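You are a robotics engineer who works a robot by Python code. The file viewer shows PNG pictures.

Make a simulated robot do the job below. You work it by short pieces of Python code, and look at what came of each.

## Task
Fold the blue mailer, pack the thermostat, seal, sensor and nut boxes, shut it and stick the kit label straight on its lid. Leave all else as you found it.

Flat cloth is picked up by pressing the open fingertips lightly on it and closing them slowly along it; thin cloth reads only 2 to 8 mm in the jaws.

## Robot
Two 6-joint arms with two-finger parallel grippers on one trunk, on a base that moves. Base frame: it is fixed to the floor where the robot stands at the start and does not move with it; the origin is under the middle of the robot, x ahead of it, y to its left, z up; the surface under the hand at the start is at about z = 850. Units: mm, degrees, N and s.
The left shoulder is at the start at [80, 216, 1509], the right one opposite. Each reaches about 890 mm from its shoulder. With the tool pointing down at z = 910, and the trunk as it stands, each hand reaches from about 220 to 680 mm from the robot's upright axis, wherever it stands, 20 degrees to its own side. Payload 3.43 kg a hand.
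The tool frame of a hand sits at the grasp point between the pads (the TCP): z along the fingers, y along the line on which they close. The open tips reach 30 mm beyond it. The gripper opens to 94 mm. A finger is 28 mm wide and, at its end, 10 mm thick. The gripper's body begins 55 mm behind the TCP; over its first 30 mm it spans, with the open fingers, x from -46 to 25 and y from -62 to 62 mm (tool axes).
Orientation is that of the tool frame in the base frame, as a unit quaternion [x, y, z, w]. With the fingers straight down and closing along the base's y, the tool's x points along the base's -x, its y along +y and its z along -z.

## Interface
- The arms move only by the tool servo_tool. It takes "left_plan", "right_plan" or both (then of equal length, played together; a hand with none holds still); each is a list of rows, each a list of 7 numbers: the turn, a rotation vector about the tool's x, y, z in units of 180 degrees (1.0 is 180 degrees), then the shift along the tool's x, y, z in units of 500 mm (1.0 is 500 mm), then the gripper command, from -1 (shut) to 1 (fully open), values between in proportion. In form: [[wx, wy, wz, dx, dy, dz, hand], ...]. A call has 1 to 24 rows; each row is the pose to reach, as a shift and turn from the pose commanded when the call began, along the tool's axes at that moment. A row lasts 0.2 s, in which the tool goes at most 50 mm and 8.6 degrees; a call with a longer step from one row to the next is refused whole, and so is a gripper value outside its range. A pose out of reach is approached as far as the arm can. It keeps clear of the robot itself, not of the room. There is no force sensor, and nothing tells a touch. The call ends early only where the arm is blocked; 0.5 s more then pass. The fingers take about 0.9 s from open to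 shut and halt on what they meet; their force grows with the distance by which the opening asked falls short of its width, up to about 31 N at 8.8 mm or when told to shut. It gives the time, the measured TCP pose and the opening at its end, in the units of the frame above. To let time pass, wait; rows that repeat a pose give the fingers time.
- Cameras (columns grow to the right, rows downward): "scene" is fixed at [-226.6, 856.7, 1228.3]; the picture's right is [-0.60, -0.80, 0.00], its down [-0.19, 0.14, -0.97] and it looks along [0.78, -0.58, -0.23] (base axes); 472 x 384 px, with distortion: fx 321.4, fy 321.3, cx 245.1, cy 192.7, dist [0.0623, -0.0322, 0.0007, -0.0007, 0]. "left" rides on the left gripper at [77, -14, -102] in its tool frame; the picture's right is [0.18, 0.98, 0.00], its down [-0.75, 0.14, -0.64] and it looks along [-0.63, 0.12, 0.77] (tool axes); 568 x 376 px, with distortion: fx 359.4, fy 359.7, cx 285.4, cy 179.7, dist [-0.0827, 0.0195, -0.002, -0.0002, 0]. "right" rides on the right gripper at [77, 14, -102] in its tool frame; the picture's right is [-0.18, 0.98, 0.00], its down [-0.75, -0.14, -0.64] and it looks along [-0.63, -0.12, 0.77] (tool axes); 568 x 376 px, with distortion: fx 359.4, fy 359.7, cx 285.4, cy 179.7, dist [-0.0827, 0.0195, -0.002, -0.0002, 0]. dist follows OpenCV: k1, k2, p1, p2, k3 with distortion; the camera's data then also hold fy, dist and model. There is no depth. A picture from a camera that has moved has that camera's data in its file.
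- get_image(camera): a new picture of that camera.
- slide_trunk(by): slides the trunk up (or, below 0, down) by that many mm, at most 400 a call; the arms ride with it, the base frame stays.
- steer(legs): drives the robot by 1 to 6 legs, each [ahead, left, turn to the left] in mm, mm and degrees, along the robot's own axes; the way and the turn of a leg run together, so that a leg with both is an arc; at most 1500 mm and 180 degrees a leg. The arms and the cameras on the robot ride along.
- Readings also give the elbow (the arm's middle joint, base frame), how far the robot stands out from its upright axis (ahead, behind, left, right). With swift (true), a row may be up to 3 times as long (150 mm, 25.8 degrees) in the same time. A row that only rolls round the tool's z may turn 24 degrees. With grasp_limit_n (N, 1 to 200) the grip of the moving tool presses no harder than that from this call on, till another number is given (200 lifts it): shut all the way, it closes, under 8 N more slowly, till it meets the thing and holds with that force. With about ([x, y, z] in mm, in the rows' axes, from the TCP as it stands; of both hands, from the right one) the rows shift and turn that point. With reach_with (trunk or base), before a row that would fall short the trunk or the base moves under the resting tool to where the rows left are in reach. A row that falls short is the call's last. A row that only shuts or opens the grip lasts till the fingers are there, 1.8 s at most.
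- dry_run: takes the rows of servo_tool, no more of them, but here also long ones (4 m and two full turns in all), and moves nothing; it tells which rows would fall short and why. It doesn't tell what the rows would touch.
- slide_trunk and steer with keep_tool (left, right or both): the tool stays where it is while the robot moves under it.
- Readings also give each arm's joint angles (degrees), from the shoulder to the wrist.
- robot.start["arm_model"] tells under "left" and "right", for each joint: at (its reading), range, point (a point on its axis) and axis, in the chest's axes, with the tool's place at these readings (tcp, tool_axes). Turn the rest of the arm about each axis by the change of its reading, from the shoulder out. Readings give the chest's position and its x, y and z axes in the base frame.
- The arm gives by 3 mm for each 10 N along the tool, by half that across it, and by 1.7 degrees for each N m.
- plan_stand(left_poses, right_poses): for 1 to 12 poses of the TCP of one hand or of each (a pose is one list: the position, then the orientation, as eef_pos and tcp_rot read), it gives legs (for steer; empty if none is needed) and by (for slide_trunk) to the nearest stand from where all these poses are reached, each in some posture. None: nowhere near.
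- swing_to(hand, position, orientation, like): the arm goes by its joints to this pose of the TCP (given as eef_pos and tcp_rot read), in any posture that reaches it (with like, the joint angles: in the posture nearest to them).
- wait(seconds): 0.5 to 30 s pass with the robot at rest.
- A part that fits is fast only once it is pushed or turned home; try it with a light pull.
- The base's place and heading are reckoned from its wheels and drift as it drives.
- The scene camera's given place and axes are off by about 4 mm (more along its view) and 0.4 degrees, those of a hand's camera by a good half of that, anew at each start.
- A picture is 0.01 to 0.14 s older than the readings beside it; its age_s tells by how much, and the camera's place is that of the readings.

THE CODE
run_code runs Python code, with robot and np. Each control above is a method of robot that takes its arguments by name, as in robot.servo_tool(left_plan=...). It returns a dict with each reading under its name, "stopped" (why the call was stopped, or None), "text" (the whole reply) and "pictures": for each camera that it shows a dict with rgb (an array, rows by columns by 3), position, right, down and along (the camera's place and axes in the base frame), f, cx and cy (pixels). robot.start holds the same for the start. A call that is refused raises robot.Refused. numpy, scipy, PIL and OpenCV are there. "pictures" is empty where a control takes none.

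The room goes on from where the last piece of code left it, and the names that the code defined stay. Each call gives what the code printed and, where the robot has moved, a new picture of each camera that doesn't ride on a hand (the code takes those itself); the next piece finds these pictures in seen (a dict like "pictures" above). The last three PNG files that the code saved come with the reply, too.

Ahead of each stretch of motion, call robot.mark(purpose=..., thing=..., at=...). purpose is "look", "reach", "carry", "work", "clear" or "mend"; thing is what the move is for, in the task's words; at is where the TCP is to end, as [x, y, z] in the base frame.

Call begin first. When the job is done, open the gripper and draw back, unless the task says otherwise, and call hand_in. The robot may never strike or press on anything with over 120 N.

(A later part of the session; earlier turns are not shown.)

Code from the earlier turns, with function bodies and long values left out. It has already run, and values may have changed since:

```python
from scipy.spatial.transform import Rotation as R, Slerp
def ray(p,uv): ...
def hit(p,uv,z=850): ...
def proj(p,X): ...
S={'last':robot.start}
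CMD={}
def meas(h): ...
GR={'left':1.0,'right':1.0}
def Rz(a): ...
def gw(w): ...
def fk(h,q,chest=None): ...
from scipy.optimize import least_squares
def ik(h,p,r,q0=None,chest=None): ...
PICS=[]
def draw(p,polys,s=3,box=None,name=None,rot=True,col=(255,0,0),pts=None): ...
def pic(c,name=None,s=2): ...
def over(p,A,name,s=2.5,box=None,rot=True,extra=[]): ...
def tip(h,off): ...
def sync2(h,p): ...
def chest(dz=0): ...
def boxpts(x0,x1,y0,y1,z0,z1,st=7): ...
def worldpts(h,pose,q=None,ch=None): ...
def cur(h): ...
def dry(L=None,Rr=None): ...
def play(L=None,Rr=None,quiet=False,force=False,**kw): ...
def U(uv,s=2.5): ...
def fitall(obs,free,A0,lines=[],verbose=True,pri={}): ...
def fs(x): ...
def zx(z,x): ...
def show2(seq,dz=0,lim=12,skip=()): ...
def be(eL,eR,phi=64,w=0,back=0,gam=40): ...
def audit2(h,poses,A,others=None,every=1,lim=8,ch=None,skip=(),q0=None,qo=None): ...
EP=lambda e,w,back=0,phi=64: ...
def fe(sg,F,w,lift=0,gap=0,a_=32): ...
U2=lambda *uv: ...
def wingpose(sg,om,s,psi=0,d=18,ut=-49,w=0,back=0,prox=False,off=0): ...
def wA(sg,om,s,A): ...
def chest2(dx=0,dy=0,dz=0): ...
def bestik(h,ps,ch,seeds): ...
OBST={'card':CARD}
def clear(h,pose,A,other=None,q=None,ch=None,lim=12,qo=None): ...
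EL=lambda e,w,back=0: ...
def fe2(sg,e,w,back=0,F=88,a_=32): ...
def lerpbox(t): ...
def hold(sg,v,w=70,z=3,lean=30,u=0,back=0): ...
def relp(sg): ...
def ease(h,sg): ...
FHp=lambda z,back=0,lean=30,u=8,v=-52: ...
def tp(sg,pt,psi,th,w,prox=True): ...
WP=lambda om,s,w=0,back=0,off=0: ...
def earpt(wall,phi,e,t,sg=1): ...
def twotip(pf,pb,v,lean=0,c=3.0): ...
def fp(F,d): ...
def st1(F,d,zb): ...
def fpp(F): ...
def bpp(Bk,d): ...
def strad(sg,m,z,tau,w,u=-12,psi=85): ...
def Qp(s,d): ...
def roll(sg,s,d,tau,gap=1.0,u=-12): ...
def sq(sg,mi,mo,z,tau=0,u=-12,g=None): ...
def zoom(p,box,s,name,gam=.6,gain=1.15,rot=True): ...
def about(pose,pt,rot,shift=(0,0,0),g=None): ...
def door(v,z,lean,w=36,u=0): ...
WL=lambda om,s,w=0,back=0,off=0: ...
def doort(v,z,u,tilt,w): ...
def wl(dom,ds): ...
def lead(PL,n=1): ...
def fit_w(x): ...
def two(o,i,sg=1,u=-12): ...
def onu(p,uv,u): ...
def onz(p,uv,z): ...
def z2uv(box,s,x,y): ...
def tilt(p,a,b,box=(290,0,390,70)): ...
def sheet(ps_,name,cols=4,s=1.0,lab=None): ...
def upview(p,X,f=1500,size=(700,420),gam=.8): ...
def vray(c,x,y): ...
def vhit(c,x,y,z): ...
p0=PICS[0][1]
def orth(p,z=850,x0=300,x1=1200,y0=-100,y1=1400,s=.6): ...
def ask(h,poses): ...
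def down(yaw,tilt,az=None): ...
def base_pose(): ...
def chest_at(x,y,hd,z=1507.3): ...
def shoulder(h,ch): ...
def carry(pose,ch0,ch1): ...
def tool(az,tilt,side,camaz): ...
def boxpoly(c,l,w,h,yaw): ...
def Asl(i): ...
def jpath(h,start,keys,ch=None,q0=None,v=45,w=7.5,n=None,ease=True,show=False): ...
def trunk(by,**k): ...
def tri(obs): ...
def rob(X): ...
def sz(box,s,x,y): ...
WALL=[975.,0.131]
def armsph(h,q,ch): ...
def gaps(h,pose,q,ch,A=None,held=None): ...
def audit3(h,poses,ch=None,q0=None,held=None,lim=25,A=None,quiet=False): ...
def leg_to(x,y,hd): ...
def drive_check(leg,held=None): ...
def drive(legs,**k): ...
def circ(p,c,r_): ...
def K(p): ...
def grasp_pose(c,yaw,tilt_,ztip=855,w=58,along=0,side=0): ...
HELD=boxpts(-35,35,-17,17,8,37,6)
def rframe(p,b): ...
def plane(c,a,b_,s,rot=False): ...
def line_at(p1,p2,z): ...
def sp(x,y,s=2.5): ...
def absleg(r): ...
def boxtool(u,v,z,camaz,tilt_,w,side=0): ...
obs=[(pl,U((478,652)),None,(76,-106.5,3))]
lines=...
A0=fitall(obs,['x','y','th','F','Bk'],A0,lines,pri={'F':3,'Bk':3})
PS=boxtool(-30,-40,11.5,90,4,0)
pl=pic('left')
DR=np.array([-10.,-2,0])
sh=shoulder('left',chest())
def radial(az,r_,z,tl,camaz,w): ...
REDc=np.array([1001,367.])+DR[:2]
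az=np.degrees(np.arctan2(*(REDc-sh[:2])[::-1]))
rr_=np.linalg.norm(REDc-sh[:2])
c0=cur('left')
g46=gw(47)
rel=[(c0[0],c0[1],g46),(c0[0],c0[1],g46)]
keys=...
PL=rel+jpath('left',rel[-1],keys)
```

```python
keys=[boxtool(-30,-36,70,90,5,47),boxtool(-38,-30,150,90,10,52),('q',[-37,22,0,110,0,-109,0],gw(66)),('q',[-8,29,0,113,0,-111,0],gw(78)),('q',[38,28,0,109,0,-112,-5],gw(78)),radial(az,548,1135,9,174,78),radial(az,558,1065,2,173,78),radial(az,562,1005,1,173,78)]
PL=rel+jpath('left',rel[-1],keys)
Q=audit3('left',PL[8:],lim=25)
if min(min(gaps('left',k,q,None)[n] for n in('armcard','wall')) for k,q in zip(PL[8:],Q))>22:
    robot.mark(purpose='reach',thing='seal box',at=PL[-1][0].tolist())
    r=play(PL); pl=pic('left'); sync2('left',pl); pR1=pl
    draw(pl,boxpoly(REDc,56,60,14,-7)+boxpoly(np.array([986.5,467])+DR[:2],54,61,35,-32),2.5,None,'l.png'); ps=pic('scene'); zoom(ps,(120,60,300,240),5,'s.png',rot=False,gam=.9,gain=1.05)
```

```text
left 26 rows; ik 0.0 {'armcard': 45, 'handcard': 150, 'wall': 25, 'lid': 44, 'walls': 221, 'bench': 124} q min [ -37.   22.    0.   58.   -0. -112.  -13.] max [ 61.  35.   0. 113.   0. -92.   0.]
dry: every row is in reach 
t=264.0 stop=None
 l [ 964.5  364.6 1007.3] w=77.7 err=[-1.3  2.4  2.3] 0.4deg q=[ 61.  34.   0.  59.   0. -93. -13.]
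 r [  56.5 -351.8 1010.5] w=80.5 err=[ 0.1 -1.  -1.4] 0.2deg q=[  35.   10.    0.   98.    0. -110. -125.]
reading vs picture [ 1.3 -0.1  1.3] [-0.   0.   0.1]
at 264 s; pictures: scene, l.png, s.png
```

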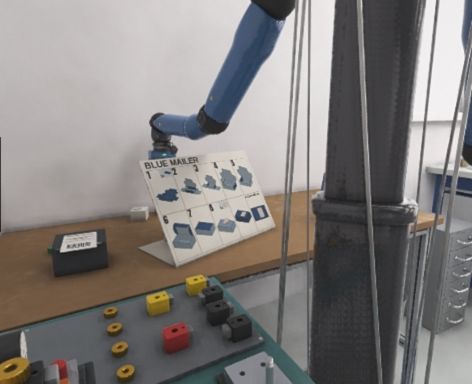

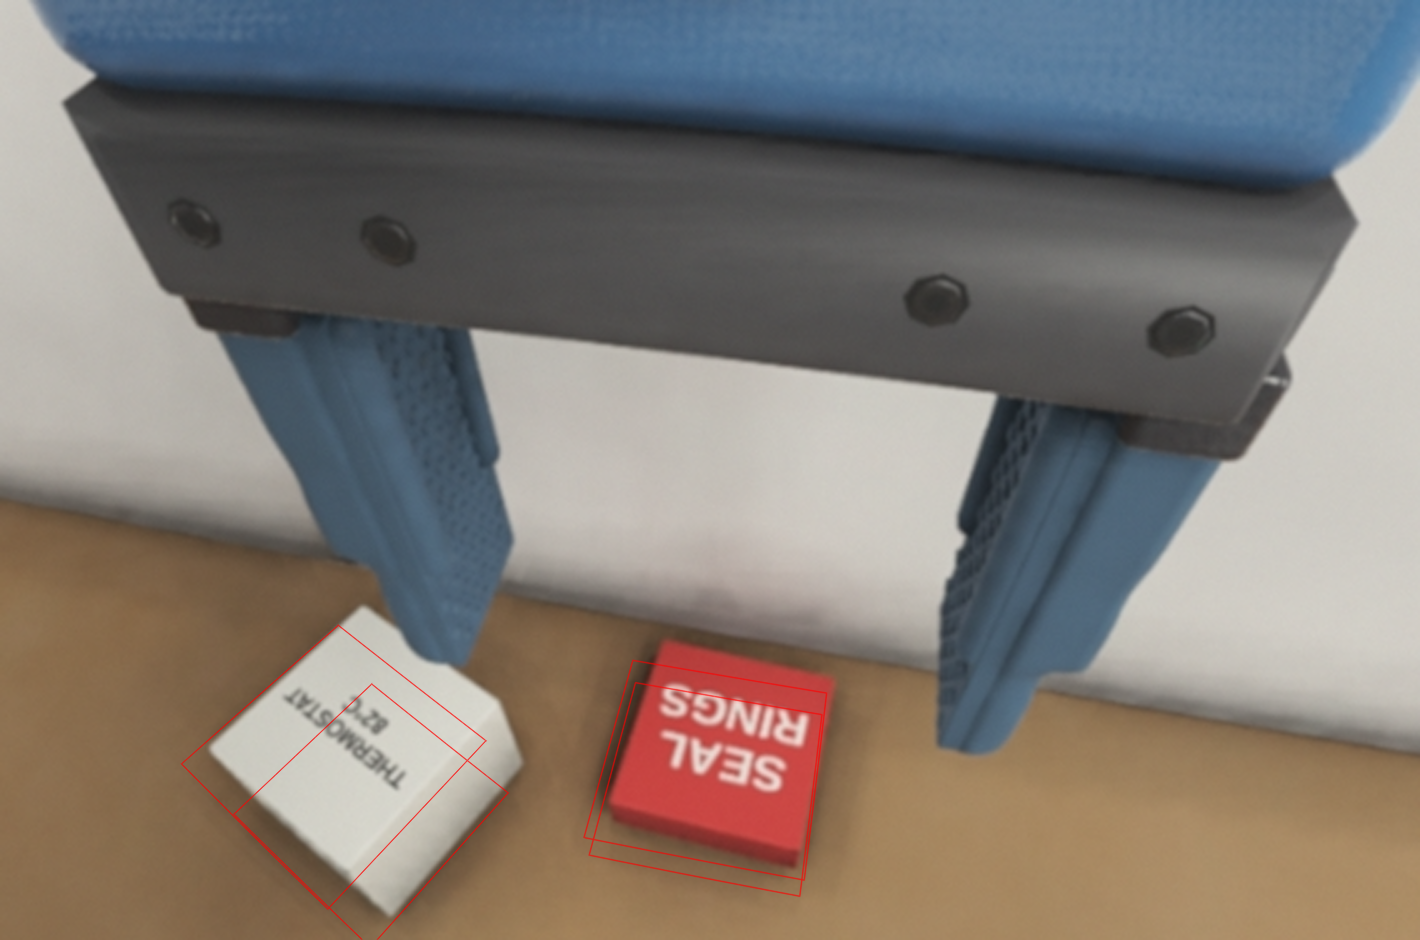

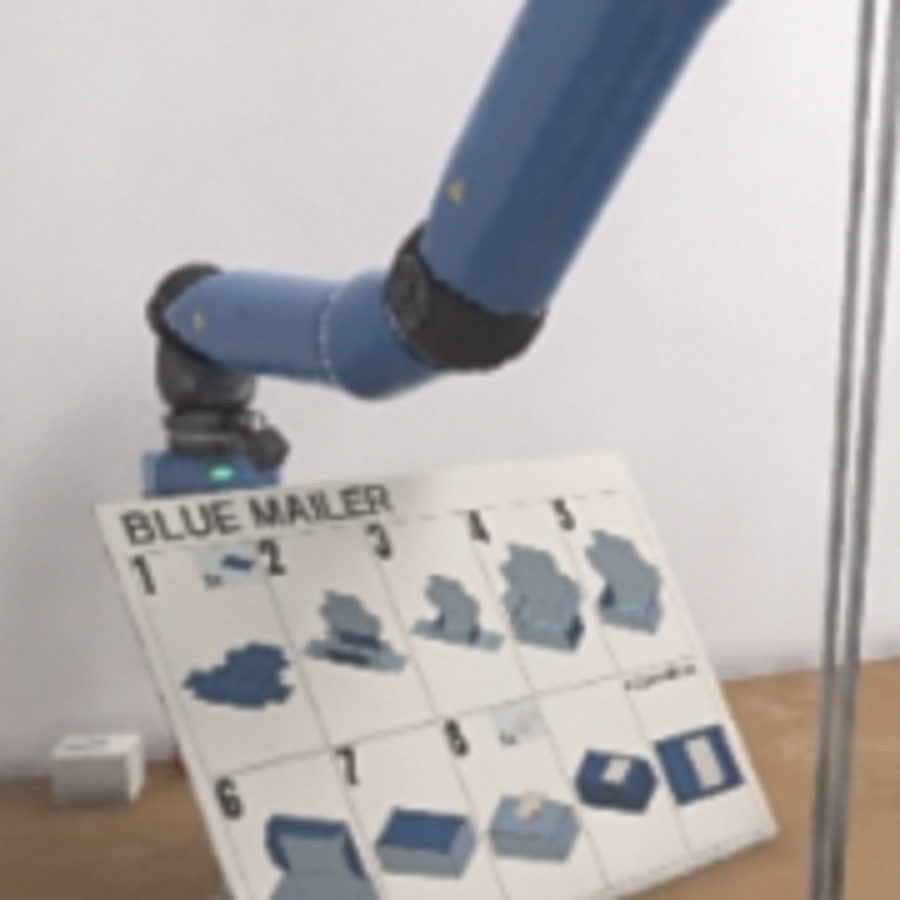

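```python
def fitbox(obs,x0):
    """obs: (pic,uv,sx,sy,top)"""
    def f(x):
        out=[]
        for p,uv,sx,sy,t in obs:
            X=np.r_[x[:2],850]+Rz(x[5]).apply([sx*x[2]/2,sy*x[3]/2,t*x[4]]); out+=list(proj(p,X[None])[0]-np.ravel(uv))
        return np.r_[out,(x-x0)*.02]
    s=least_squares(f,np.array(x0,float)); print(np.round(s.x,1),np.round(s.fun[:-6],1)); return s.x
xr=fitbox([(pl,U((666,639)),1,1,1),(pl,U((836,679)),1,-1,1),(pl,U((800,848)),-1,-1,1),(pl,U((607,803)),-1,1,1),(pl,U((797,867)),-1,-1,0),(pl,U((612,820)),-1,1,0)],[1000,365,56,56,14,-8])
xw=fitbox([(pl,U((363,604)),1,1,1),(pl,U((500,701)),1,-1,1),(pl,U((350,875)),-1,-1,1),(pl,U((208,748)),-1,1,1),(pl,U((523,762)),1,-1,0),(pl,U((391,917)),-1,-1,0)],[986,467,55,55,36,-30])
W_=np.array([hit(pl,U(x),850)[0] for x in [(5,500),(250,553),(600,612),(900,665),(1400,750)]]); print(np.round(W_)); k_=np.polyfit(W_[:,1],W_[:,0],1); print(k_); WALL[:]=[k_[1],k_[0]]
OBST['card']=OBST['card']-DR
for tl in (12,14,16,18,20):
    for al in (0,-8):
        rr=tool(xr[5],tl,0,xr[5]+180); g=(np.r_[xr[:2],853+14*np.sin(np.radians(tl))]+Rz(xr[5]).apply([al,0,0])-rr.apply([0,0,30]),rr,gw(78))
        q,e=ik('left',g[0],g[1]); G=gaps('left',g,q,None); print(tl,al,np.round(q),round(e,1),int(G['armcard']),int(G['wall']),round(np.linalg.norm(fk('left',q)[2][5]-sh),1))
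```

```text
[999.  360.9  54.2  54.3  13.7 -11. ] [ 0.8 -0.   0.5  0.4 -0.3 -1.2 -0.7  0.8  0.1 -0.3 -0.3  0.3]
[983.3 459.9  55.3  55.7  37.7 -30.2] [ 0.4 -0.4 -0.8 -0.5  0.5  1.   0.1 -0.3 -0.2  0.3 -0.  -0.2]
[[1082.  649.  850.]
 [1064.  538.  850.]
 [1048.  406.  850.]
 [1034.  306.  850.]
 [1012.  148.  850.]]
[  0.1 991.8]
12 0 [ 62.  46.   0.  12.   5. -47. -21.] 5.3 55 11 684.4
12 -8 [ 62.  46.   0.  12.   5. -47. -22.] 0.3 53 19 684.4
14 0 [ 62.  46.   0.  12.   6. -45. -23.] 1.0 52 14 684.4
14 -8 [ 63.  39.   0.  26.   6. -52. -22.] 0.0 23 22 679.7
16 0 [ 63.  40.   0.  24.   7. -49. -23.] 0.0 25 17 680.8
16 -8 [ 63.  36.   0.  32.   7. -53. -23.] 0.0 8 25 674.9
18 0 [ 63.  37.   0.  30.   8. -50. -23.] 0.0 9 21 676.2
18 -8 [ 63.  34.   0.  36.   7. -53. -23.] 0.0 -3 29 670.4
20 0 [ 63.  34.   0.  34.   9. -50. -24.] 0.0 -2 24 671.9
20 -8 [ 64.  32.   0.  39.   8. -52. -24.] 0.0 -13 32 666.1
at 264 s; pictures: none, as the robot has not moved
```

```python
m=meas('left'); qn=S['last']['left_joint angles']; f_=fk('left',qn); print('fk-reading',np.round(f_[0]-m[0],1),'fk-cmd',np.round(f_[0]-CMD['left'][0],1))
def gp(x,tl,al,ztip,w,dz=0):
    rr=tool(x[5],tl,0,x[5]+180); return (np.r_[x[:2],ztip+dz+14*np.sin(np.radians(tl))]+Rz(x[5]).apply([al,0,0])-rr.apply([0,0,30]),rr,gw(w))
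GRd=gp(xr,13.5,-8,853,76)
PL=jpath('left',cur('left'),[gp(xr,6,-14,853,76,50),GRd],v=30)
Q=audit3('left',PL,lim=100); dry(PL,None)
```

```text
fk-reading [-1.7 -0.7 -0.8] fk-cmd [-1.  -0.8 -0.1]
   0 [968. 365. 995.]  {'armcard': 42, 'wall': 28} [ 36.  55. -89.]
   1 [976. 365. 972.]  {'armcard': 43, 'wall': 20, 'bench': 90} [ 37.  48. -82.]
   2 [981. 365. 947.]  {'armcard': 42, 'wall': 16, 'bench': 66} [ 39.  41. -75.]
   3 [983. 364. 923.]  {'armcard': 38, 'wall': 16, 'bench': 41} [ 40.  34. -67.]
   4 [984. 363. 898.]  {'armcard': 32, 'wall': 18, 'bench': 15} [ 40.  27. -57.]
   5 [984. 364. 885.]  {'armcard': 28, 'wall': 21, 'bench': 3} [ 41.  24. -52.]
left 6 rows; ik 0.0 {'armcard': 28, 'handcard': 157, 'wall': 16, 'lid': 362, 'walls': 468, 'bench': 3} q min [ 61.  36.   0.  24.   0. -89. -22.] max [ 63.  41.   0.  55.   6. -52. -14.]
dry: every row is in reach
at 264 s; pictures: scene
```

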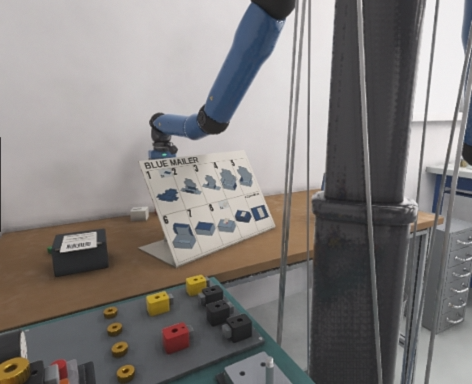

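```python
GRd=gp(xr,13.5,-8,853,69)
PL=jpath('left',cur('left'),[gp(xr,6.5,-15,853,69,50),GRd],v=28)
robot.mark(purpose='reach',thing='seal box',at=GRd[0].tolist())
r=play(lead(PL)); pl=pic('left'); draw(pl,boxpoly(xr[:2],*xr[2:]),2.5,None,'l.png'); ps=pic('scene'); zoom(ps,(120,60,300,240),5,'s.png',rot=False,gam=.9,gain=1.05)
m=meas('left'); print({k:int(v) for k,v in gaps('left',m+(GR['left'],),r['left_joint angles'],None).items()}, np.round(m[0]+m[1].apply([-0,0,30]),1), np.round(m[0]+m[1].apply([14,0,30]),1))
```

```text
dry: every row is in reach 
t=265.8 stop=None
 l [986.6 364.8 884.6] w=69.1 err=[ 2.4  1.1 -0.8] 0.4deg q=[ 63.  42.   0.  22.   6. -50. -22.]
 r [  56.3 -351.9 1010.4] w=80.5 err=[-0.1 -1.1 -1.5] 0.3deg q=[  35.   10.    0.   98.    0. -110. -125.]
{'armcard': 33, 'handcard': 182, 'wall': 19, 'lid': 392, 'walls': 497, 'bench': 2} [993.5 363.5 855.4] [980.1 366.2 852.2]
at 266 s; pictures: scene, l.png, s.png
```

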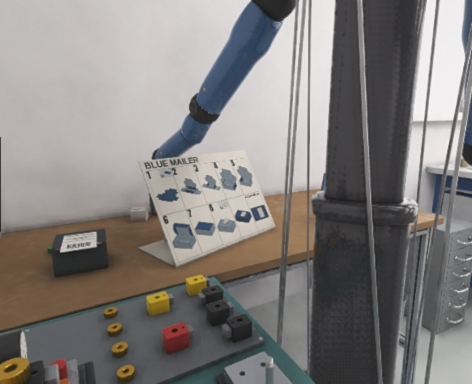

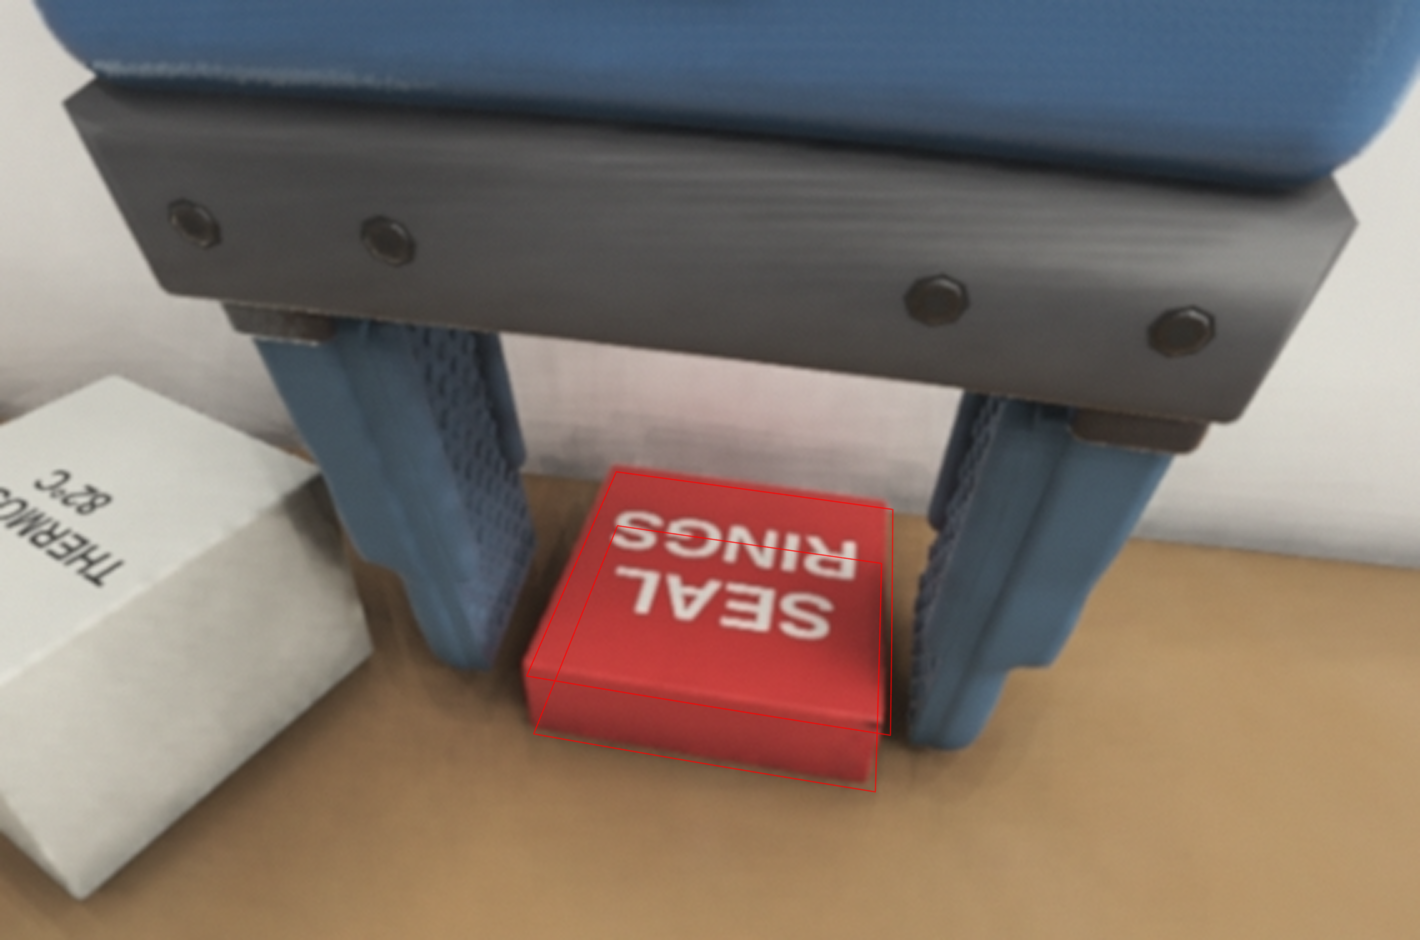

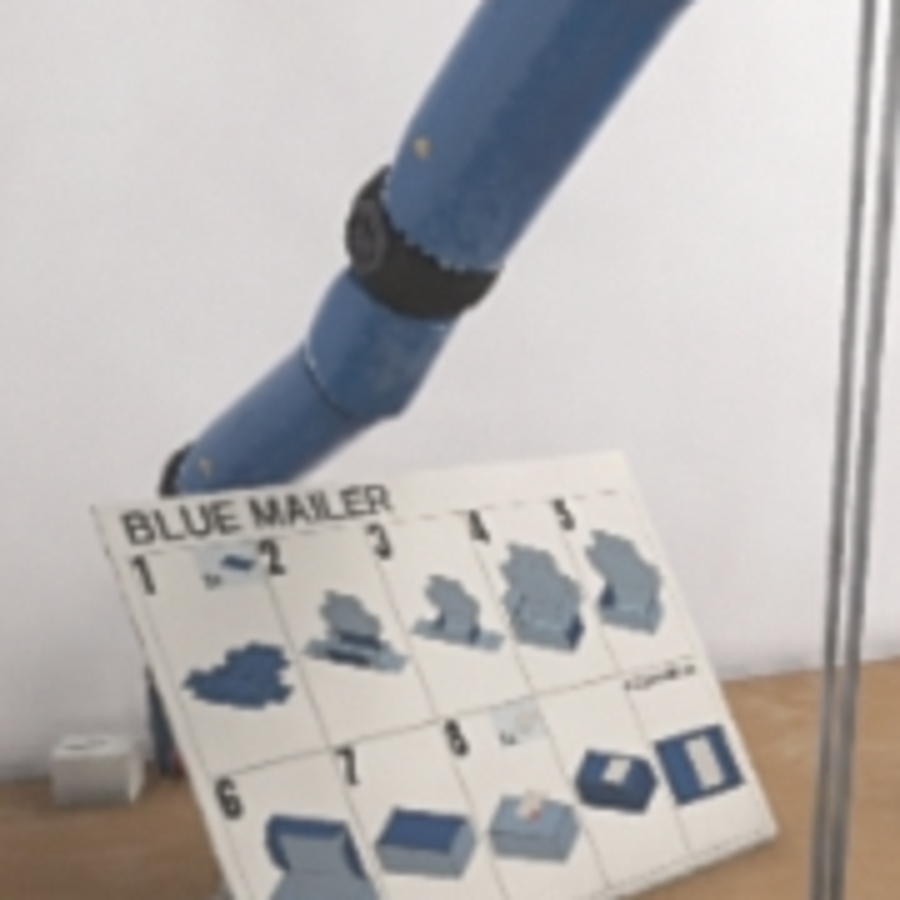

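```python
A0['Lid']=11
g0=cur('left')
robot.mark(purpose='reach',thing='seal box',at=g0[0].tolist())
r=play([(g0[0],g0[1],-1.)],grasp_limit_n=15)
HELD=boxpts(-35,21,-27,27,15,40,6)
sh_=lambda k:(k[0],k[1],-1.)
keys=[sh_(gp(xr,8,-17,853,69,50)),sh_(radial(az,556,1030,2,173,78)),sh_(radial(az,544,1135,9,178,78)),('q',[38,28,0,109,0,-112,15],-1.),('q',[-8,29,0,113,0,-111,60],-1.),('q',[-37,22,0,110,-8,-109,88],-1.),boxtool(-15,-36,150,180,13.5,0),boxtool(18,-42,60,180,13.5,0)]
PL=jpath('left',cur('left'),keys)
Q=audit3('left',PL,held=HELD,lim=25); dry(PL,None)
```

```text
dry: every row is in reach 
t=266.9 stop=None
 l [986.8 365.  884.3] w=53.7 err=[ 2.6  1.3 -1.1] 0.0deg q=[ 63.  42.   0.  21.   6. -50. -22.]
 r [  56.4 -351.8 1010.5] w=80.5 err=[ 0.  -1.  -1.4] 0.2deg q=[  35.   10.    0.   98.    0. -110. -125.]
   0 [982. 364. 907.]  {'wall': 16, 'bench': 13} [ 38.  34. -62.]
   1 [977. 365. 950.]  {'wall': 22} [ 35.  47. -76.]
   25 [ 485. -215. 1213.]  {'lid': 23} [  24.  112. -110.]
   26 [ 446. -213. 1195.]  {'lid': 10} [  23.  111. -110.]
left 34 rows; ik 0.0 {'armcard': 25, 'handcard': 146, 'wall': 16, 'lid': 10, 'walls': 26, 'bench': 13} q min [ -40.   22.    0.   34.  -14. -112.  -21.] max [ 62.  38.   0. 113.   4. -62.  97.]
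dry: every row is in reach
at 267 s; pictures: scene
```

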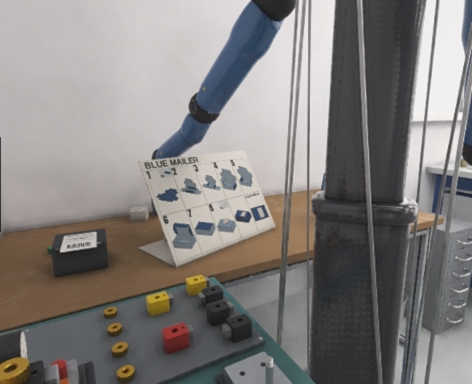

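```python
PSd=boxtool(24,-42,9.0,180,13.5,0)
keys=[sh_(gp(xr,6,-18,853,69,50)),sh_(radial(az,557,1030,1,173,78)),sh_(radial(az,544,1135,9,178,78)),('q',[38,28,0,109,0,-112,15],-1.),('q',[-10,30,0,113,0,-111,60],-1.),('q',[-36,27,0,111,-4,-111,85],-1.),boxtool(-25,-38,170,180,12,0),boxtool(17,-42,60,180,13.5,0),PSd]
PL=jpath('left',cur('left'),keys)
Q=audit3('left',PL,held=HELD,lim=25)
G=[gaps('left',k,q,None,None,HELD) for k,q in zip(PL,Q)]
if min(g['lid'] for g in G)>18 and min(g['armcard'] for g in G)>24:
    PL=PL[:-1]+[(PSd[0]+[0,0,5],PSd[1],-1.),PSd]
    robot.mark(purpose='carry',thing='seal box',at=PSd[0].tolist())
    r=play(PL); pl=pic('left'); over(pl,A0,'l.png'); print(np.round(tip('left',(0,0,30)),1))
```

```text
0 [982. 364. 905.]  {'wall': 16, 'bench': 12} [ 39.  31. -61.]
   1 [976. 365. 949.]  {'wall': 20} [ 37.  44. -77.]
   34 [ 446. -224.  910.]  {'walls': 20, 'bench': 16} [ 33.  43. -78.]
   35 [ 448. -224.  888.]  {'walls': 10, 'bench': -5} [ 36.  33. -71.]
left 36 rows; ik 0.0 {'armcard': 31, 'handcard': 148, 'wall': 16, 'lid': 30, 'walls': 10, 'bench': -5} q min [ -41.   27.    0.   31.  -14. -112.  -21.] max [ 62.  39.   0. 113.   4. -61. 100.]
dry: every row is in reach 
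t=275.2 stop=None
 l [ 449.5 -224.9  888.6] w=53.8 err=[ 1.7 -0.7  0.4] 0.2deg q=[-36.  37.   0.  32. -14. -70. 100.]
 r [  57.5 -351.5 1010.6] w=80.5 err=[ 1.1 -0.7 -1.3] 0.2deg q=[  35.   10.    0.   98.    0. -110. -125.]
[ 25.7 -42.8   9.5]
at 275 s; pictures: scene, l.png
```

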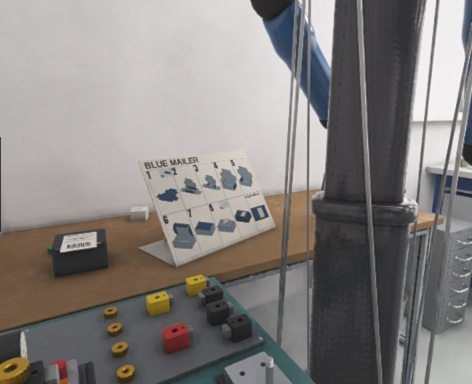

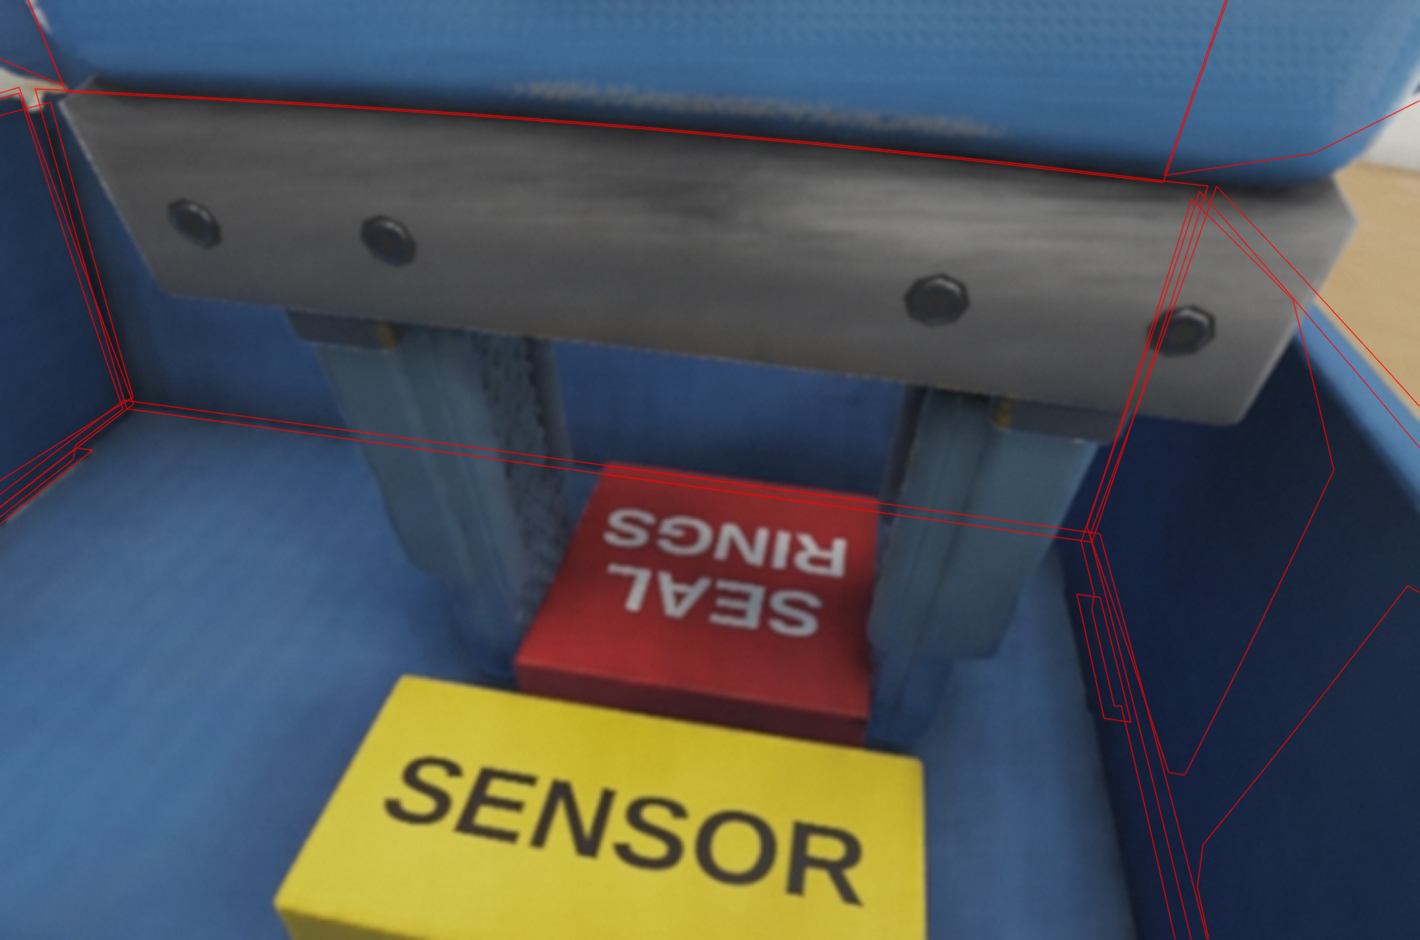

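```python
for tl in (14,16,18,20):
    for al in (0,-5):
        g=gp(xw,tl,al,866,76); q,e=ik('left',g[0],g[1],[72,42,0,23,10,-50,-50]); G=gaps('left',g,q,None); print(tl,al,np.round(q),round(e,1),int(G['armcard']),int(G['wall']),round(np.linalg.norm(fk('left',q)[2][5]-sh),1))
```

```text
14 0 [ 74.  48.   0.  12.  13. -51. -57.] 7.4 64 25 683.9
14 -5 [ 75.  48.   0.  12.  14. -51. -58.] 5.3 63 29 684.0
16 0 [ 75.  48.   0.  12.  16. -50. -59.] 4.9 61 28 684.0
16 -5 [ 75.  47.   0.  12.  16. -50. -60.] 2.8 60 32 684.0
18 0 [ 76.  47.   0.  12.  18. -49. -62.] 2.6 58 31 684.0
18 -5 [ 76.  47.   0.  12.  18. -50. -62.] 0.6 57 36 684.0
20 0 [ 76.  47.   0.  12.  21. -49. -64.] 0.5 55 34 684.0
20 -5 [ 77.  43.   0.  21.  20. -53. -63.] 0.0 38 39 682.2
at 275 s; pictures: none, as the robot has not moved
```

```python
c0=cur('left'); g_=gw(67)
rel=[(c0[0],c0[1],g_),(c0[0],c0[1],g_)]
GW=gp(xw,20.5,-5,866,76); azw=16
keys=[boxtool(16,-41,60,180,13.5,67),boxtool(-25,-38,170,180,12,70),('q',[-36,27,0,111,-4,-111,80],gw(76)),('q',[-10,30,0,113,0,-111,55],gw(76)),('q',[42,29,0,108,0,-112,-10],gw(76)),radial(azw,560,1150,11,158,76),gp(xw,7,-16,866,76,130),gp(xw,10,-10,866,76,55)]
PL=rel+jpath('left',rel[-1],keys); PL2=jpath('left',PL[-1],[GW],q0=[74,40,0,40,10,-70,-55],v=25)
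Q=audit3('left',PL+PL2,lim=30); dry(PL,None)
```

```text
0 [ 448. -224.  888.]  {'walls': 10, 'bench': 5} [ 36.  33. -71.]
   1 [ 448. -224.  888.]  {'walls': 10, 'bench': 5} [ 36.  33. -71.]
   2 [ 445. -223.  910.]  {'walls': 19, 'bench': 27} [ 33.  43. -78.]
   3 [ 437. -226.  953.]  {'walls': 23} [ 30.  55. -87.]
   36 [ 967.  470. 1019.]  {'wall': 29} [ 37.  56. -89.]
   37 [970. 469. 975.]  {'wall': 27} [ 39.  46. -79.]
   38 [970. 468. 953.]  {'wall': 28} [ 39.  40. -73.]
   39 [971. 467. 944.]  {'wall': 28} [ 40.  37. -70.]
   41 [972. 467. 908.]  {'bench': 24} [ 42.  25. -57.]
   42 [970. 468. 899.]  {'bench': 16} [ 42.  22. -53.]
left 43 rows; ik 0.0 {'armcard': 34, 'handcard': 154, 'wall': 27, 'lid': 30, 'walls': 10, 'bench': 5} q min [ -41.   27.    0.   22.  -14. -112.  -63.] max [ 77.  42.   0. 113.  20. -53. 100.]
dry: every row is in reach
at 275 s; pictures: scene
```

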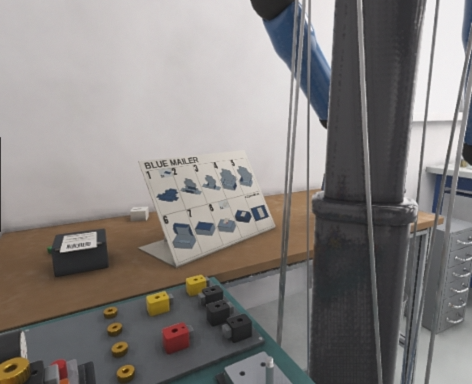

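```python
PL=rel+jpath('left',rel[-1],keys+[GW])
PL=PL[:-1]+[((PL[-2][0]*.35+GW[0]*.65),Slerp([0,1],R.concatenate([PL[-2][1],GW[1]]))(.65),GW[2]),GW]
Q=audit3('left',PL,lim=0)
robot.mark(purpose='reach',thing='thermostat box',at=GW[0].tolist())
r=play(PL); pl=pic('left'); draw(pl,boxpoly(xw[:2],*xw[2:]),2.5,None,'l.png')
m=meas('left'); print({k:int(v) for k,v in gaps('left',m+(GR['left'],),r['left_joint angles'],None).items()}, np.round(m[0]+m[1].apply([-0,0,30]),1))
```

```text
left 41 rows; ik 0.0 {'armcard': 34, 'handcard': 154, 'wall': 27, 'lid': 30, 'walls': 10, 'bench': 5} q min [ -41.   27.    0.   22.  -14. -112.  -63.] max [ 77.  42.   0. 113.  20. -53. 100.]
dry: every row is in reach 
t=284.8 stop=None
 l [971.  470.  899.3] w=75.7 err=[1.1 2.3 0.3] 0.4deg q=[ 77.  41.   0.  24.  20. -54. -63.]
 r [  55.3 -352.1 1010.5] w=80.5 err=[-1.1 -1.3 -1.4] 0.2deg q=[  35.   10.    0.   98.    0. -110. -125.]
{'armcard': 31, 'handcard': 207, 'wall': 39, 'lid': 431, 'walls': 540, 'bench': 16} [980.2 464.9 871.2]
at 285 s; pictures: scene, l.png
```

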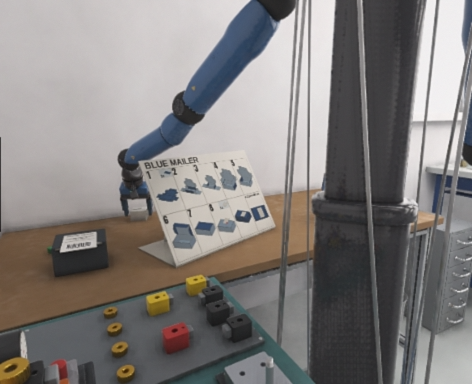

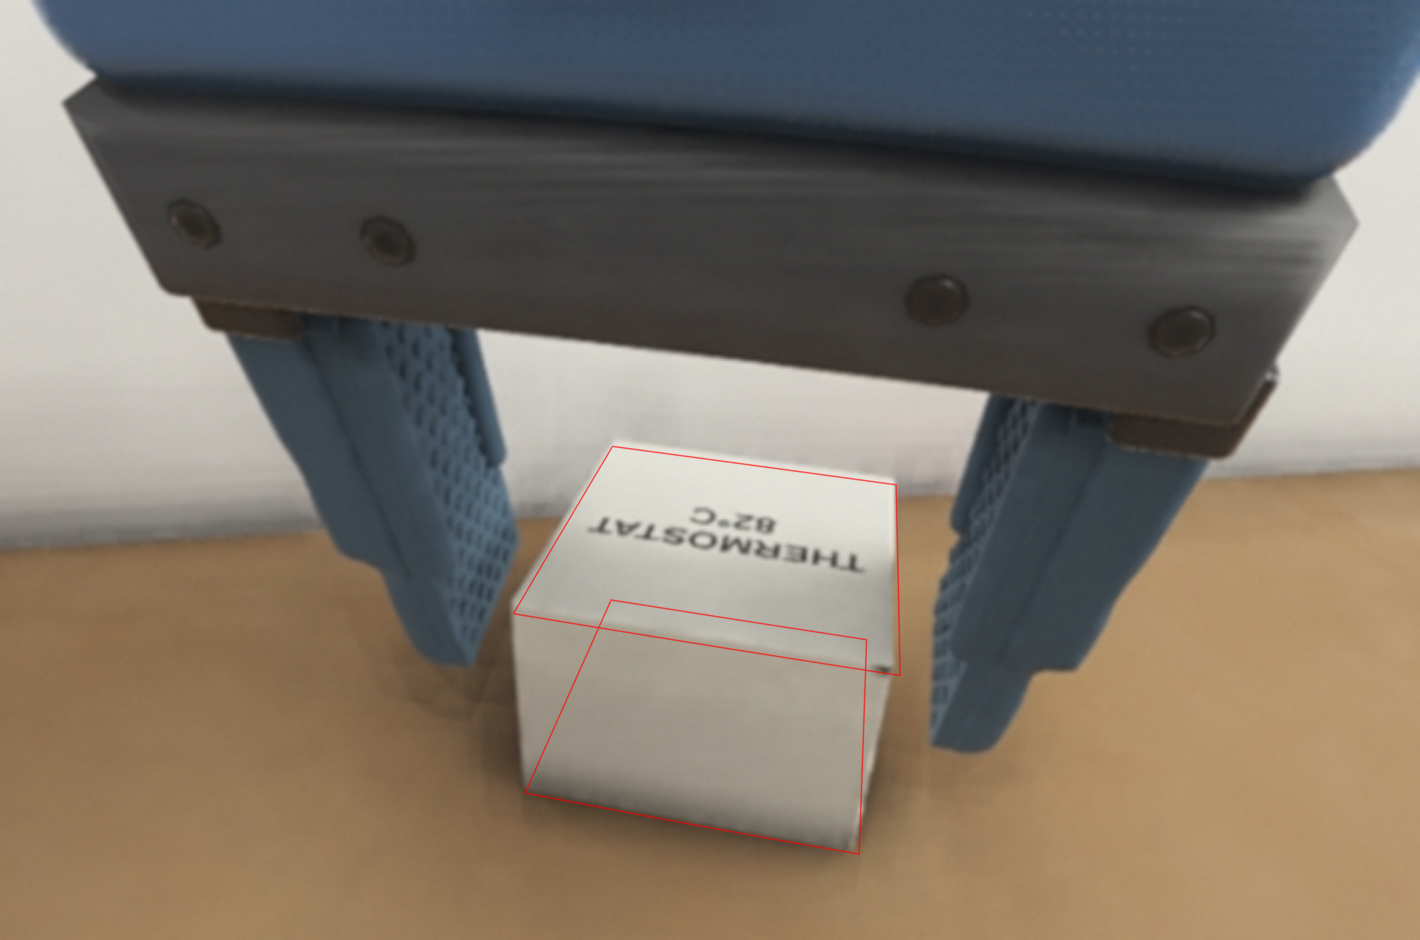

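```python
g0=cur('left')
r=play([(g0[0],g0[1],-1.)],grasp_limit_n=20); m=meas('left')
def heldpts(x,m):
    X=boxpts(-x[2]/2,x[2]/2,-x[3]/2,x[3]/2,0,x[4],6); X=Rz(x[5]).apply(X)+np.r_[x[:2],850]; return m[1].inv().apply(X-m[0])
HELD=heldpts(xw,m)
PWd=boxtool(27,40,24.6,180,20.5,0)
keys=[sh_(gp(xw,10,-14,866,76,58)),sh_(gp(xw,7,-22,866,76,130)),sh_(radial(azw,548,1160,12,162,76)),('q',[42,29,0,111,0,-112,0],-1.),('q',[-10,33,0,114,0,-112,55],-1.),('q',[-35,29,0,114,-4,-112,82],-1.),boxtool(-30,25,200,180,16,0),boxtool(16,40,90,180,20.5,0),PWd]
PL=jpath('left',cur('left'),keys)
Q=audit3('left',PL,held=HELD,lim=25); dry(PL,None)
```

```text
dry: every row is in reach 
t=286.3 stop=None
 l [972.  469.9 899.4] w=55.3 err=[2.1 2.2 0.4] 0.4deg q=[ 77.  42.   0.  23.  20. -54. -63.]
 r [  55.4 -351.9 1010.7] w=80.5 err=[-1.  -1.1 -1.2] 0.2deg q=[  35.   10.    0.   98.    0. -110. -125.]
key out of reach [ 388. -161. 1079.] 6.3 [ -45.   21.    0.   93.  -18. -115.   96.]
   0 [970. 466. 914.]  {'bench': 11} [ 40.  31. -61.]
   37 [ 439. -143.  925.]  {'walls': 21} [ 16.  72. -91.]
   38 [ 442. -142.  903.]  {'walls': 17, 'bench': 3} [ 16.  67. -87.]
left 39 rows; ik 0.0 {'armcard': 31, 'handcard': 164, 'wall': 30, 'lid': 29, 'walls': 17, 'bench': 3} q min [ -45.   15.    0.   31.  -20. -115.  -58.] max [ 76.  40.   0. 114.  15. -61. 101.]
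dry: every row is in reach
at 286 s; pictures: scene
```

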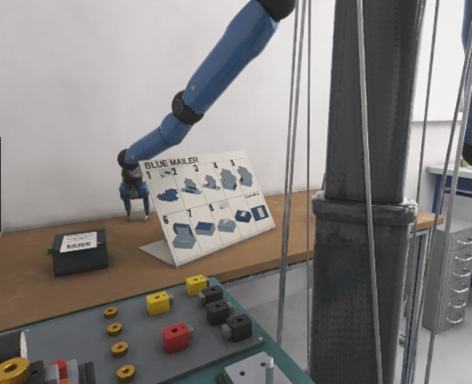

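```python
keys[6]=boxtool(-30,15,195,180,15,0,side=-8)
PL=jpath('left',cur('left'),keys)
PL=PL[:-1]+[(PWd[0]+[0,0,6],PWd[1],-1.),PWd]
Q=audit3('left',PL,held=HELD,lim=15)
G=[gaps('left',k,q,None,None,HELD) for k,q in zip(PL,Q)]
if min(g['lid'] for g in G)>18 and Q[:,5].min()>-114:
    robot.mark(purpose='carry',thing='thermostat box',at=PWd[0].tolist())
    r=play(PL); pl=pic('left'); over(pl,A0,'l.png'); print(np.round(tip('left',(0,0,30)),1))
```

```text
0 [970. 466. 914.]  {'bench': 11} [ 40.  31. -61.]
   38 [ 442. -142.  909.]  {'bench': 9} [ 16.  69. -88.]
   39 [ 442. -142.  903.]  {'bench': 3} [ 16.  67. -87.]
left 40 rows; ik 0.0 {'armcard': 31, 'handcard': 164, 'wall': 30, 'lid': 28, 'walls': 17, 'bench': 3} q min [ -45.   15.    0.   31.  -20. -112.  -58.] max [ 76.  40.   0. 114.  15. -61. 101.]
dry: every row is in reach 
t=295.0 stop=None
 l [ 440.3 -141.7  902.5] w=55.1 err=[-1.4  0.7 -0.2] 0.4deg q=[-40.  16.   0.  67. -20. -87. 101.]
 r [  57.4 -351.9 1009.7] w=80.5 err=[ 1.  -1.1 -2.2] 0.2deg q=[  35.   10.    0.   98.    0. -110. -125.]
[25.8 41.  24.4]
at 295 s; pictures: scene, l.png
```

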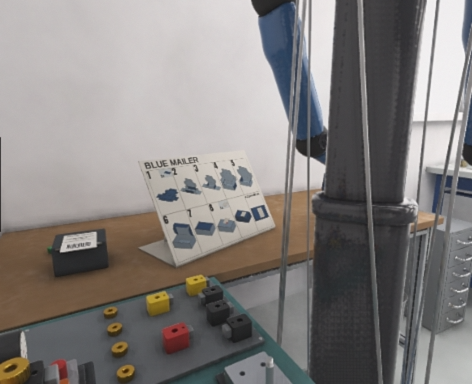

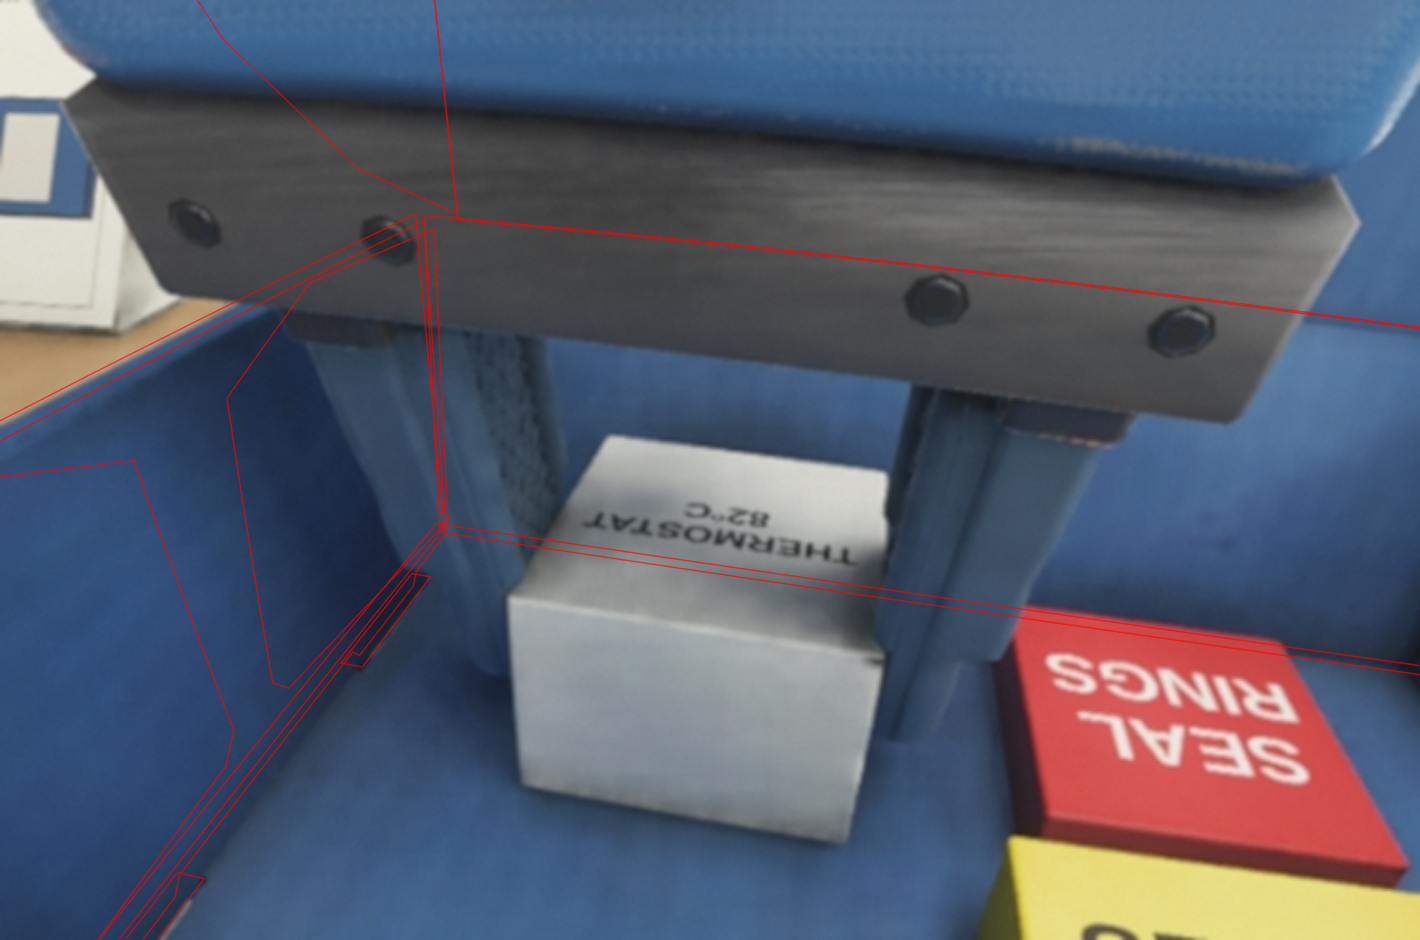

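```python
xg=np.array([818.,731,36,48,16,12]); b=base_pose(); print(b)
for hd in (-54.7,-45,-38,-32):
    for dxy in ((0,0),(-20,0)):
        ch=chest_at(b[0]+dxy[0]-2,b[1]+dxy[1],hd,1506); best=[]
        for tl in (4,8,12,16,20):
            g=gp(xg,tl,0,853,70); q,e=ik('left',g[0],g[1],[85,42,0,23,10,-50,-30],ch); G=gaps('left',g,q,ch)
            if e<.5: best.append((tl,int(q[0]),int(q[3]),int(G['armcard']),int(G['handcard'])))
        print(hd,dxy,best)
```

```text
[188.4 238.4 -54.7]
-54.7 (0, 0) [(20, 106, 20, 1, 137)]
-54.7 (-20, 0) []
-45 (0, 0) [(12, 90, 18, 17, 143), (16, 91, 31, -5, 139), (20, 92, 37, -10, 137)]
-45 (-20, 0) [(20, 91, 27, 0, 137)]
-38 (0, 0) [(12, 80, 28, 4, 143), (16, 81, 37, -4, 139), (20, 82, 42, -4, 137)]
-38 (-20, 0) [(16, 80, 25, 9, 139), (20, 81, 34, 2, 137)]
-32 (0, 0) [(12, 72, 31, 6, 143), (16, 73, 39, 0, 139), (20, 74, 44, 2, 137)]
-32 (-20, 0) [(16, 71, 28, 12, 139), (20, 72, 36, 8, 137)]
at 295 s; pictures: none, as the robot has not moved
```

```python
for bx_,by_,hd in [(147,255,-31),(147,255,-15),(147,255,-1),(120,245,-10),(110,250,0),(130,235,-5)]:
    best=[]
    for ca in (192,102):
        for tl in (8,14,20,26):
            for cz in (1506,1460,1420,1380,1340,1300):
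                ch=chest_at(bx_,by_,hd,cz); x_=xg.copy(); x_[5]=ca-180
                g=gp(x_,tl,0,853,70); q,e=ik('left',g[0],g[1],[50,42,0,35,10,-50,-30],ch)
                if e<.5 and q[3]>24: G=gaps('left',g,q,ch); best.append((int(G['armcard']),ca,tl,cz,int(q[3])))
    print(bx_,by_,hd,sorted(best)[::-1][:3],[x for x in sorted(best)[::-1] if x[3]==1506][:2])
for X,tl in [((818,760,885),0),((800,820,885),0),((760,860,885),0),((700,880,885),0),((818,731,885),0),((600,740,925),0),((780,800,950),0)]:
    print(X,absleg(ask('left',[(X,down(20,tl))])))
```

```text
147 255 -31 [(40, 102, 26, 1300, 25), (35, 102, 20, 1340, 24), (22, 102, 20, 1300, 38)] [(20, 192, 26, 1506, 41), (17, 192, 20, 1506, 33)]
147 255 -15 [(53, 102, 20, 1300, 31), (46, 102, 14, 1340, 26), (38, 192, 26, 1506, 33)] [(38, 192, 26, 1506, 33)]
147 255 -1 [(47, 192, 26, 1460, 37), (44, 192, 26, 1420, 51), (42, 192, 20, 1420, 42)] []
120 245 -10 [(42, 192, 26, 1460, 32), (38, 192, 26, 1420, 47), (35, 192, 20, 1420, 38)] []
110 250 0 [(51, 192, 26, 1420, 27), (47, 192, 26, 1380, 43), (46, 192, 20, 1380, 31)] []
130 235 -5 [(44, 192, 26, 1460, 25), (39, 192, 26, 1420, 44), (37, 192, 20, 1420, 33)] []
(818, 760, 885) {'legs': [], 'by': -300.0}
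(800, 820, 885) (array([188., 238., -40.]), -300.0)
(760, 860, 885) (array([188., 238., -25.]), -300.0)
(700, 880, 885) (array([188., 238., -25.]), -300.0)
(818, 731, 885) {'legs': [], 'by': -300.0}
(600, 740, 925) (array([188., 238., -40.]), -100.0)
(780, 800, 950) (array([188., 238., -40.]), -200.0)
at 295 s; pictures: scene
```

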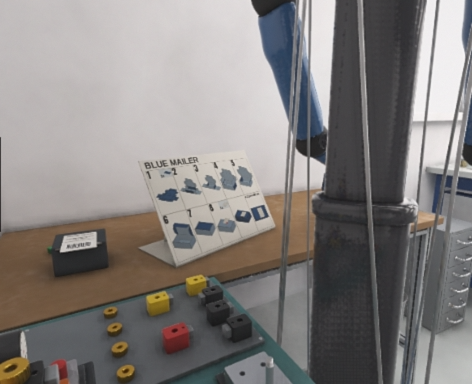

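```python
psA=[p for c,p in PICS if c=='scene'][-8]
xd=fitbox([(ps,sp(139,692),-1,1,0),(ps,sp(270,669),-1,-1,0),(ps,sp(130,630),-1,1,1),(ps,sp(268,603),-1,-1,1),(ps,sp(140,587),1,1,1),(ps,sp(262,572),1,-1,1)],[680,715,120,110,70,-5])
xd0=fitbox([(p0,U((250,860)),-1,1,0),(p0,U((490,891)),-1,-1,0),(p0,U((236,742)),-1,1,1),(p0,U((485,770)),-1,-1,1),(p0,U((335,627)),1,1,1),(p0,U((543,648)),1,-1,1),(p0,U((541,752)),1,-1,0)],[680,715,120,110,70,-5])
print('white in scene',np.round(hit(ps,sp(327,553),850)),np.round(hit(ps,sp(367,551),850)),'now frame',np.round(boxpoly(xw[:2],*xw[2:])[0][[1,2]]))
print('card left bottom',np.round(hit(ps,sp(441,666),851)),'foot',np.round(hit(ps,sp(347,622),853)),'right bottom',np.round(hit(ps,sp(689,568),851)))
print('card top left',tri([(ps,sp(346,400)),(PICS[28][1],proj(PICS[28][1],np.array([[641.,571,1120]])))]))
d_=ray(ps,sp(346,400))[0]
for x in (640,650,660): print(np.round(ps['position']+d_*(x-ps['position'][0])/d_[0]))
print('green in scene',np.round(hit(ps,sp(119,631),850)))
```

```text
[689.2 717.4 118.7 118.   68.1 -11.5] [-0.1  0.3  1.  -0.4 -0.1 -1.2 -0.6  1.3  0.1  0.3 -0.3 -0.2]
[683.2 721.3 108.4 117.4  69.3 -11.7] [-0.3  0.2  0.4 -0.1  0.5  0.6 -1.3 -0.9 -0.4  0.6  0.6 -0.3  0.8 -0. ]
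white in scene [[975. 502. 850.]] [[948. 451. 850.]] now frame [[973. 498. 850.]
 [945. 450. 850.]]
card left bottom [[514. 533. 851.]] foot [[686. 572. 853.]] right bottom [[590. 116. 851.]]
card top left (array([ 640.8,  568.6, 1119.5]), [0.0, 0.0])
[ 640.  569. 1120.]
[ 650.  565. 1118.]
[ 660.  562. 1117.]
green in scene [[827. 783. 850.]]
at 295 s; pictures: none, as the robot has not moved
```

```python
OBST['card']=np.array([[510,534,850],[588,116,850],[735,146,1120],[651,565,1120]],float)
DISP=np.array([684,718,115,118,70,-11.6])
def dispgap(h,pose,held=None):
    d=worldpts(h,pose); d.pop('wrist'); H=np.vstack(list(d.values())+([pose[0]+pose[1].apply(held)] if held is not None else []))
    X=Rz(-DISP[5]).apply(H-np.r_[DISP[:2],850]); o=np.c_[abs(X[:,0])-DISP[2]/2,abs(X[:,1])-DISP[3]/2,X[:,2]-DISP[4]]
    return np.linalg.norm(np.maximum(o,0),axis=1).min()
xg=np.array([818.,742,36,48,16,12])
for bx_,by_,hd in [(186,238,-54.7),(186,238,-40),(186,238,-27),(160,245,-25),(145,250,-15)]:
    best=[]
    for ca in (192,102):
        for tl in (8,14,20):
            for cz in (1506,1470,1440,1410,1380,1340,1300):
                ch=chest_at(bx_,by_,hd,cz); x_=xg.copy(); x_[5]=ca-180
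                g=gp(x_,tl,0,853,66 if ca==192 else 56); q,e=ik('left',g[0],g[1],[50,42,0,35,10,-50,-30],ch)
                if e<.5 and q[3]>23 and q[0]<104: G=gaps('left',g,q,ch); best.append((int(G['armcard']),ca,tl,cz,int(q[3]),int(dispgap('left',g))))
    print(bx_,by_,hd,sorted(best)[::-1][:3],[x for x in sorted(best)[::-1] if x[3]==1506][:2])
```

```text
186 238 -54.7 [(-11, 192, 8, 1440, 28, 27), (-34, 192, 8, 1410, 41, 27), (-40, 192, 8, 1380, 49, 27)] []
186 238 -40 [(23, 192, 14, 1506, 24, 19), (21, 102, 14, 1380, 24, 14), (18, 102, 20, 1340, 26, 14)] [(23, 192, 14, 1506, 24, 19), (11, 192, 20, 1506, 36, 11)]
186 238 -27 [(34, 102, 20, 1340, 35, 14), (29, 192, 14, 1506, 30, 19), (29, 102, 14, 1380, 32, 14)] [(29, 192, 14, 1506, 30, 19), (25, 192, 20, 1506, 40, 11)]
160 245 -25 [(43, 102, 20, 1300, 35, 14), (38, 192, 20, 1506, 29, 11), (37, 102, 14, 1340, 34, 14)] [(38, 192, 20, 1506, 29, 11)]
145 250 -15 [(56, 102, 14, 1300, 31, 14), (49, 192, 20, 1470, 35, 11), (48, 102, 8, 1340, 25, 15)] []
at 295 s; pictures: none, as the robot has not moved
```

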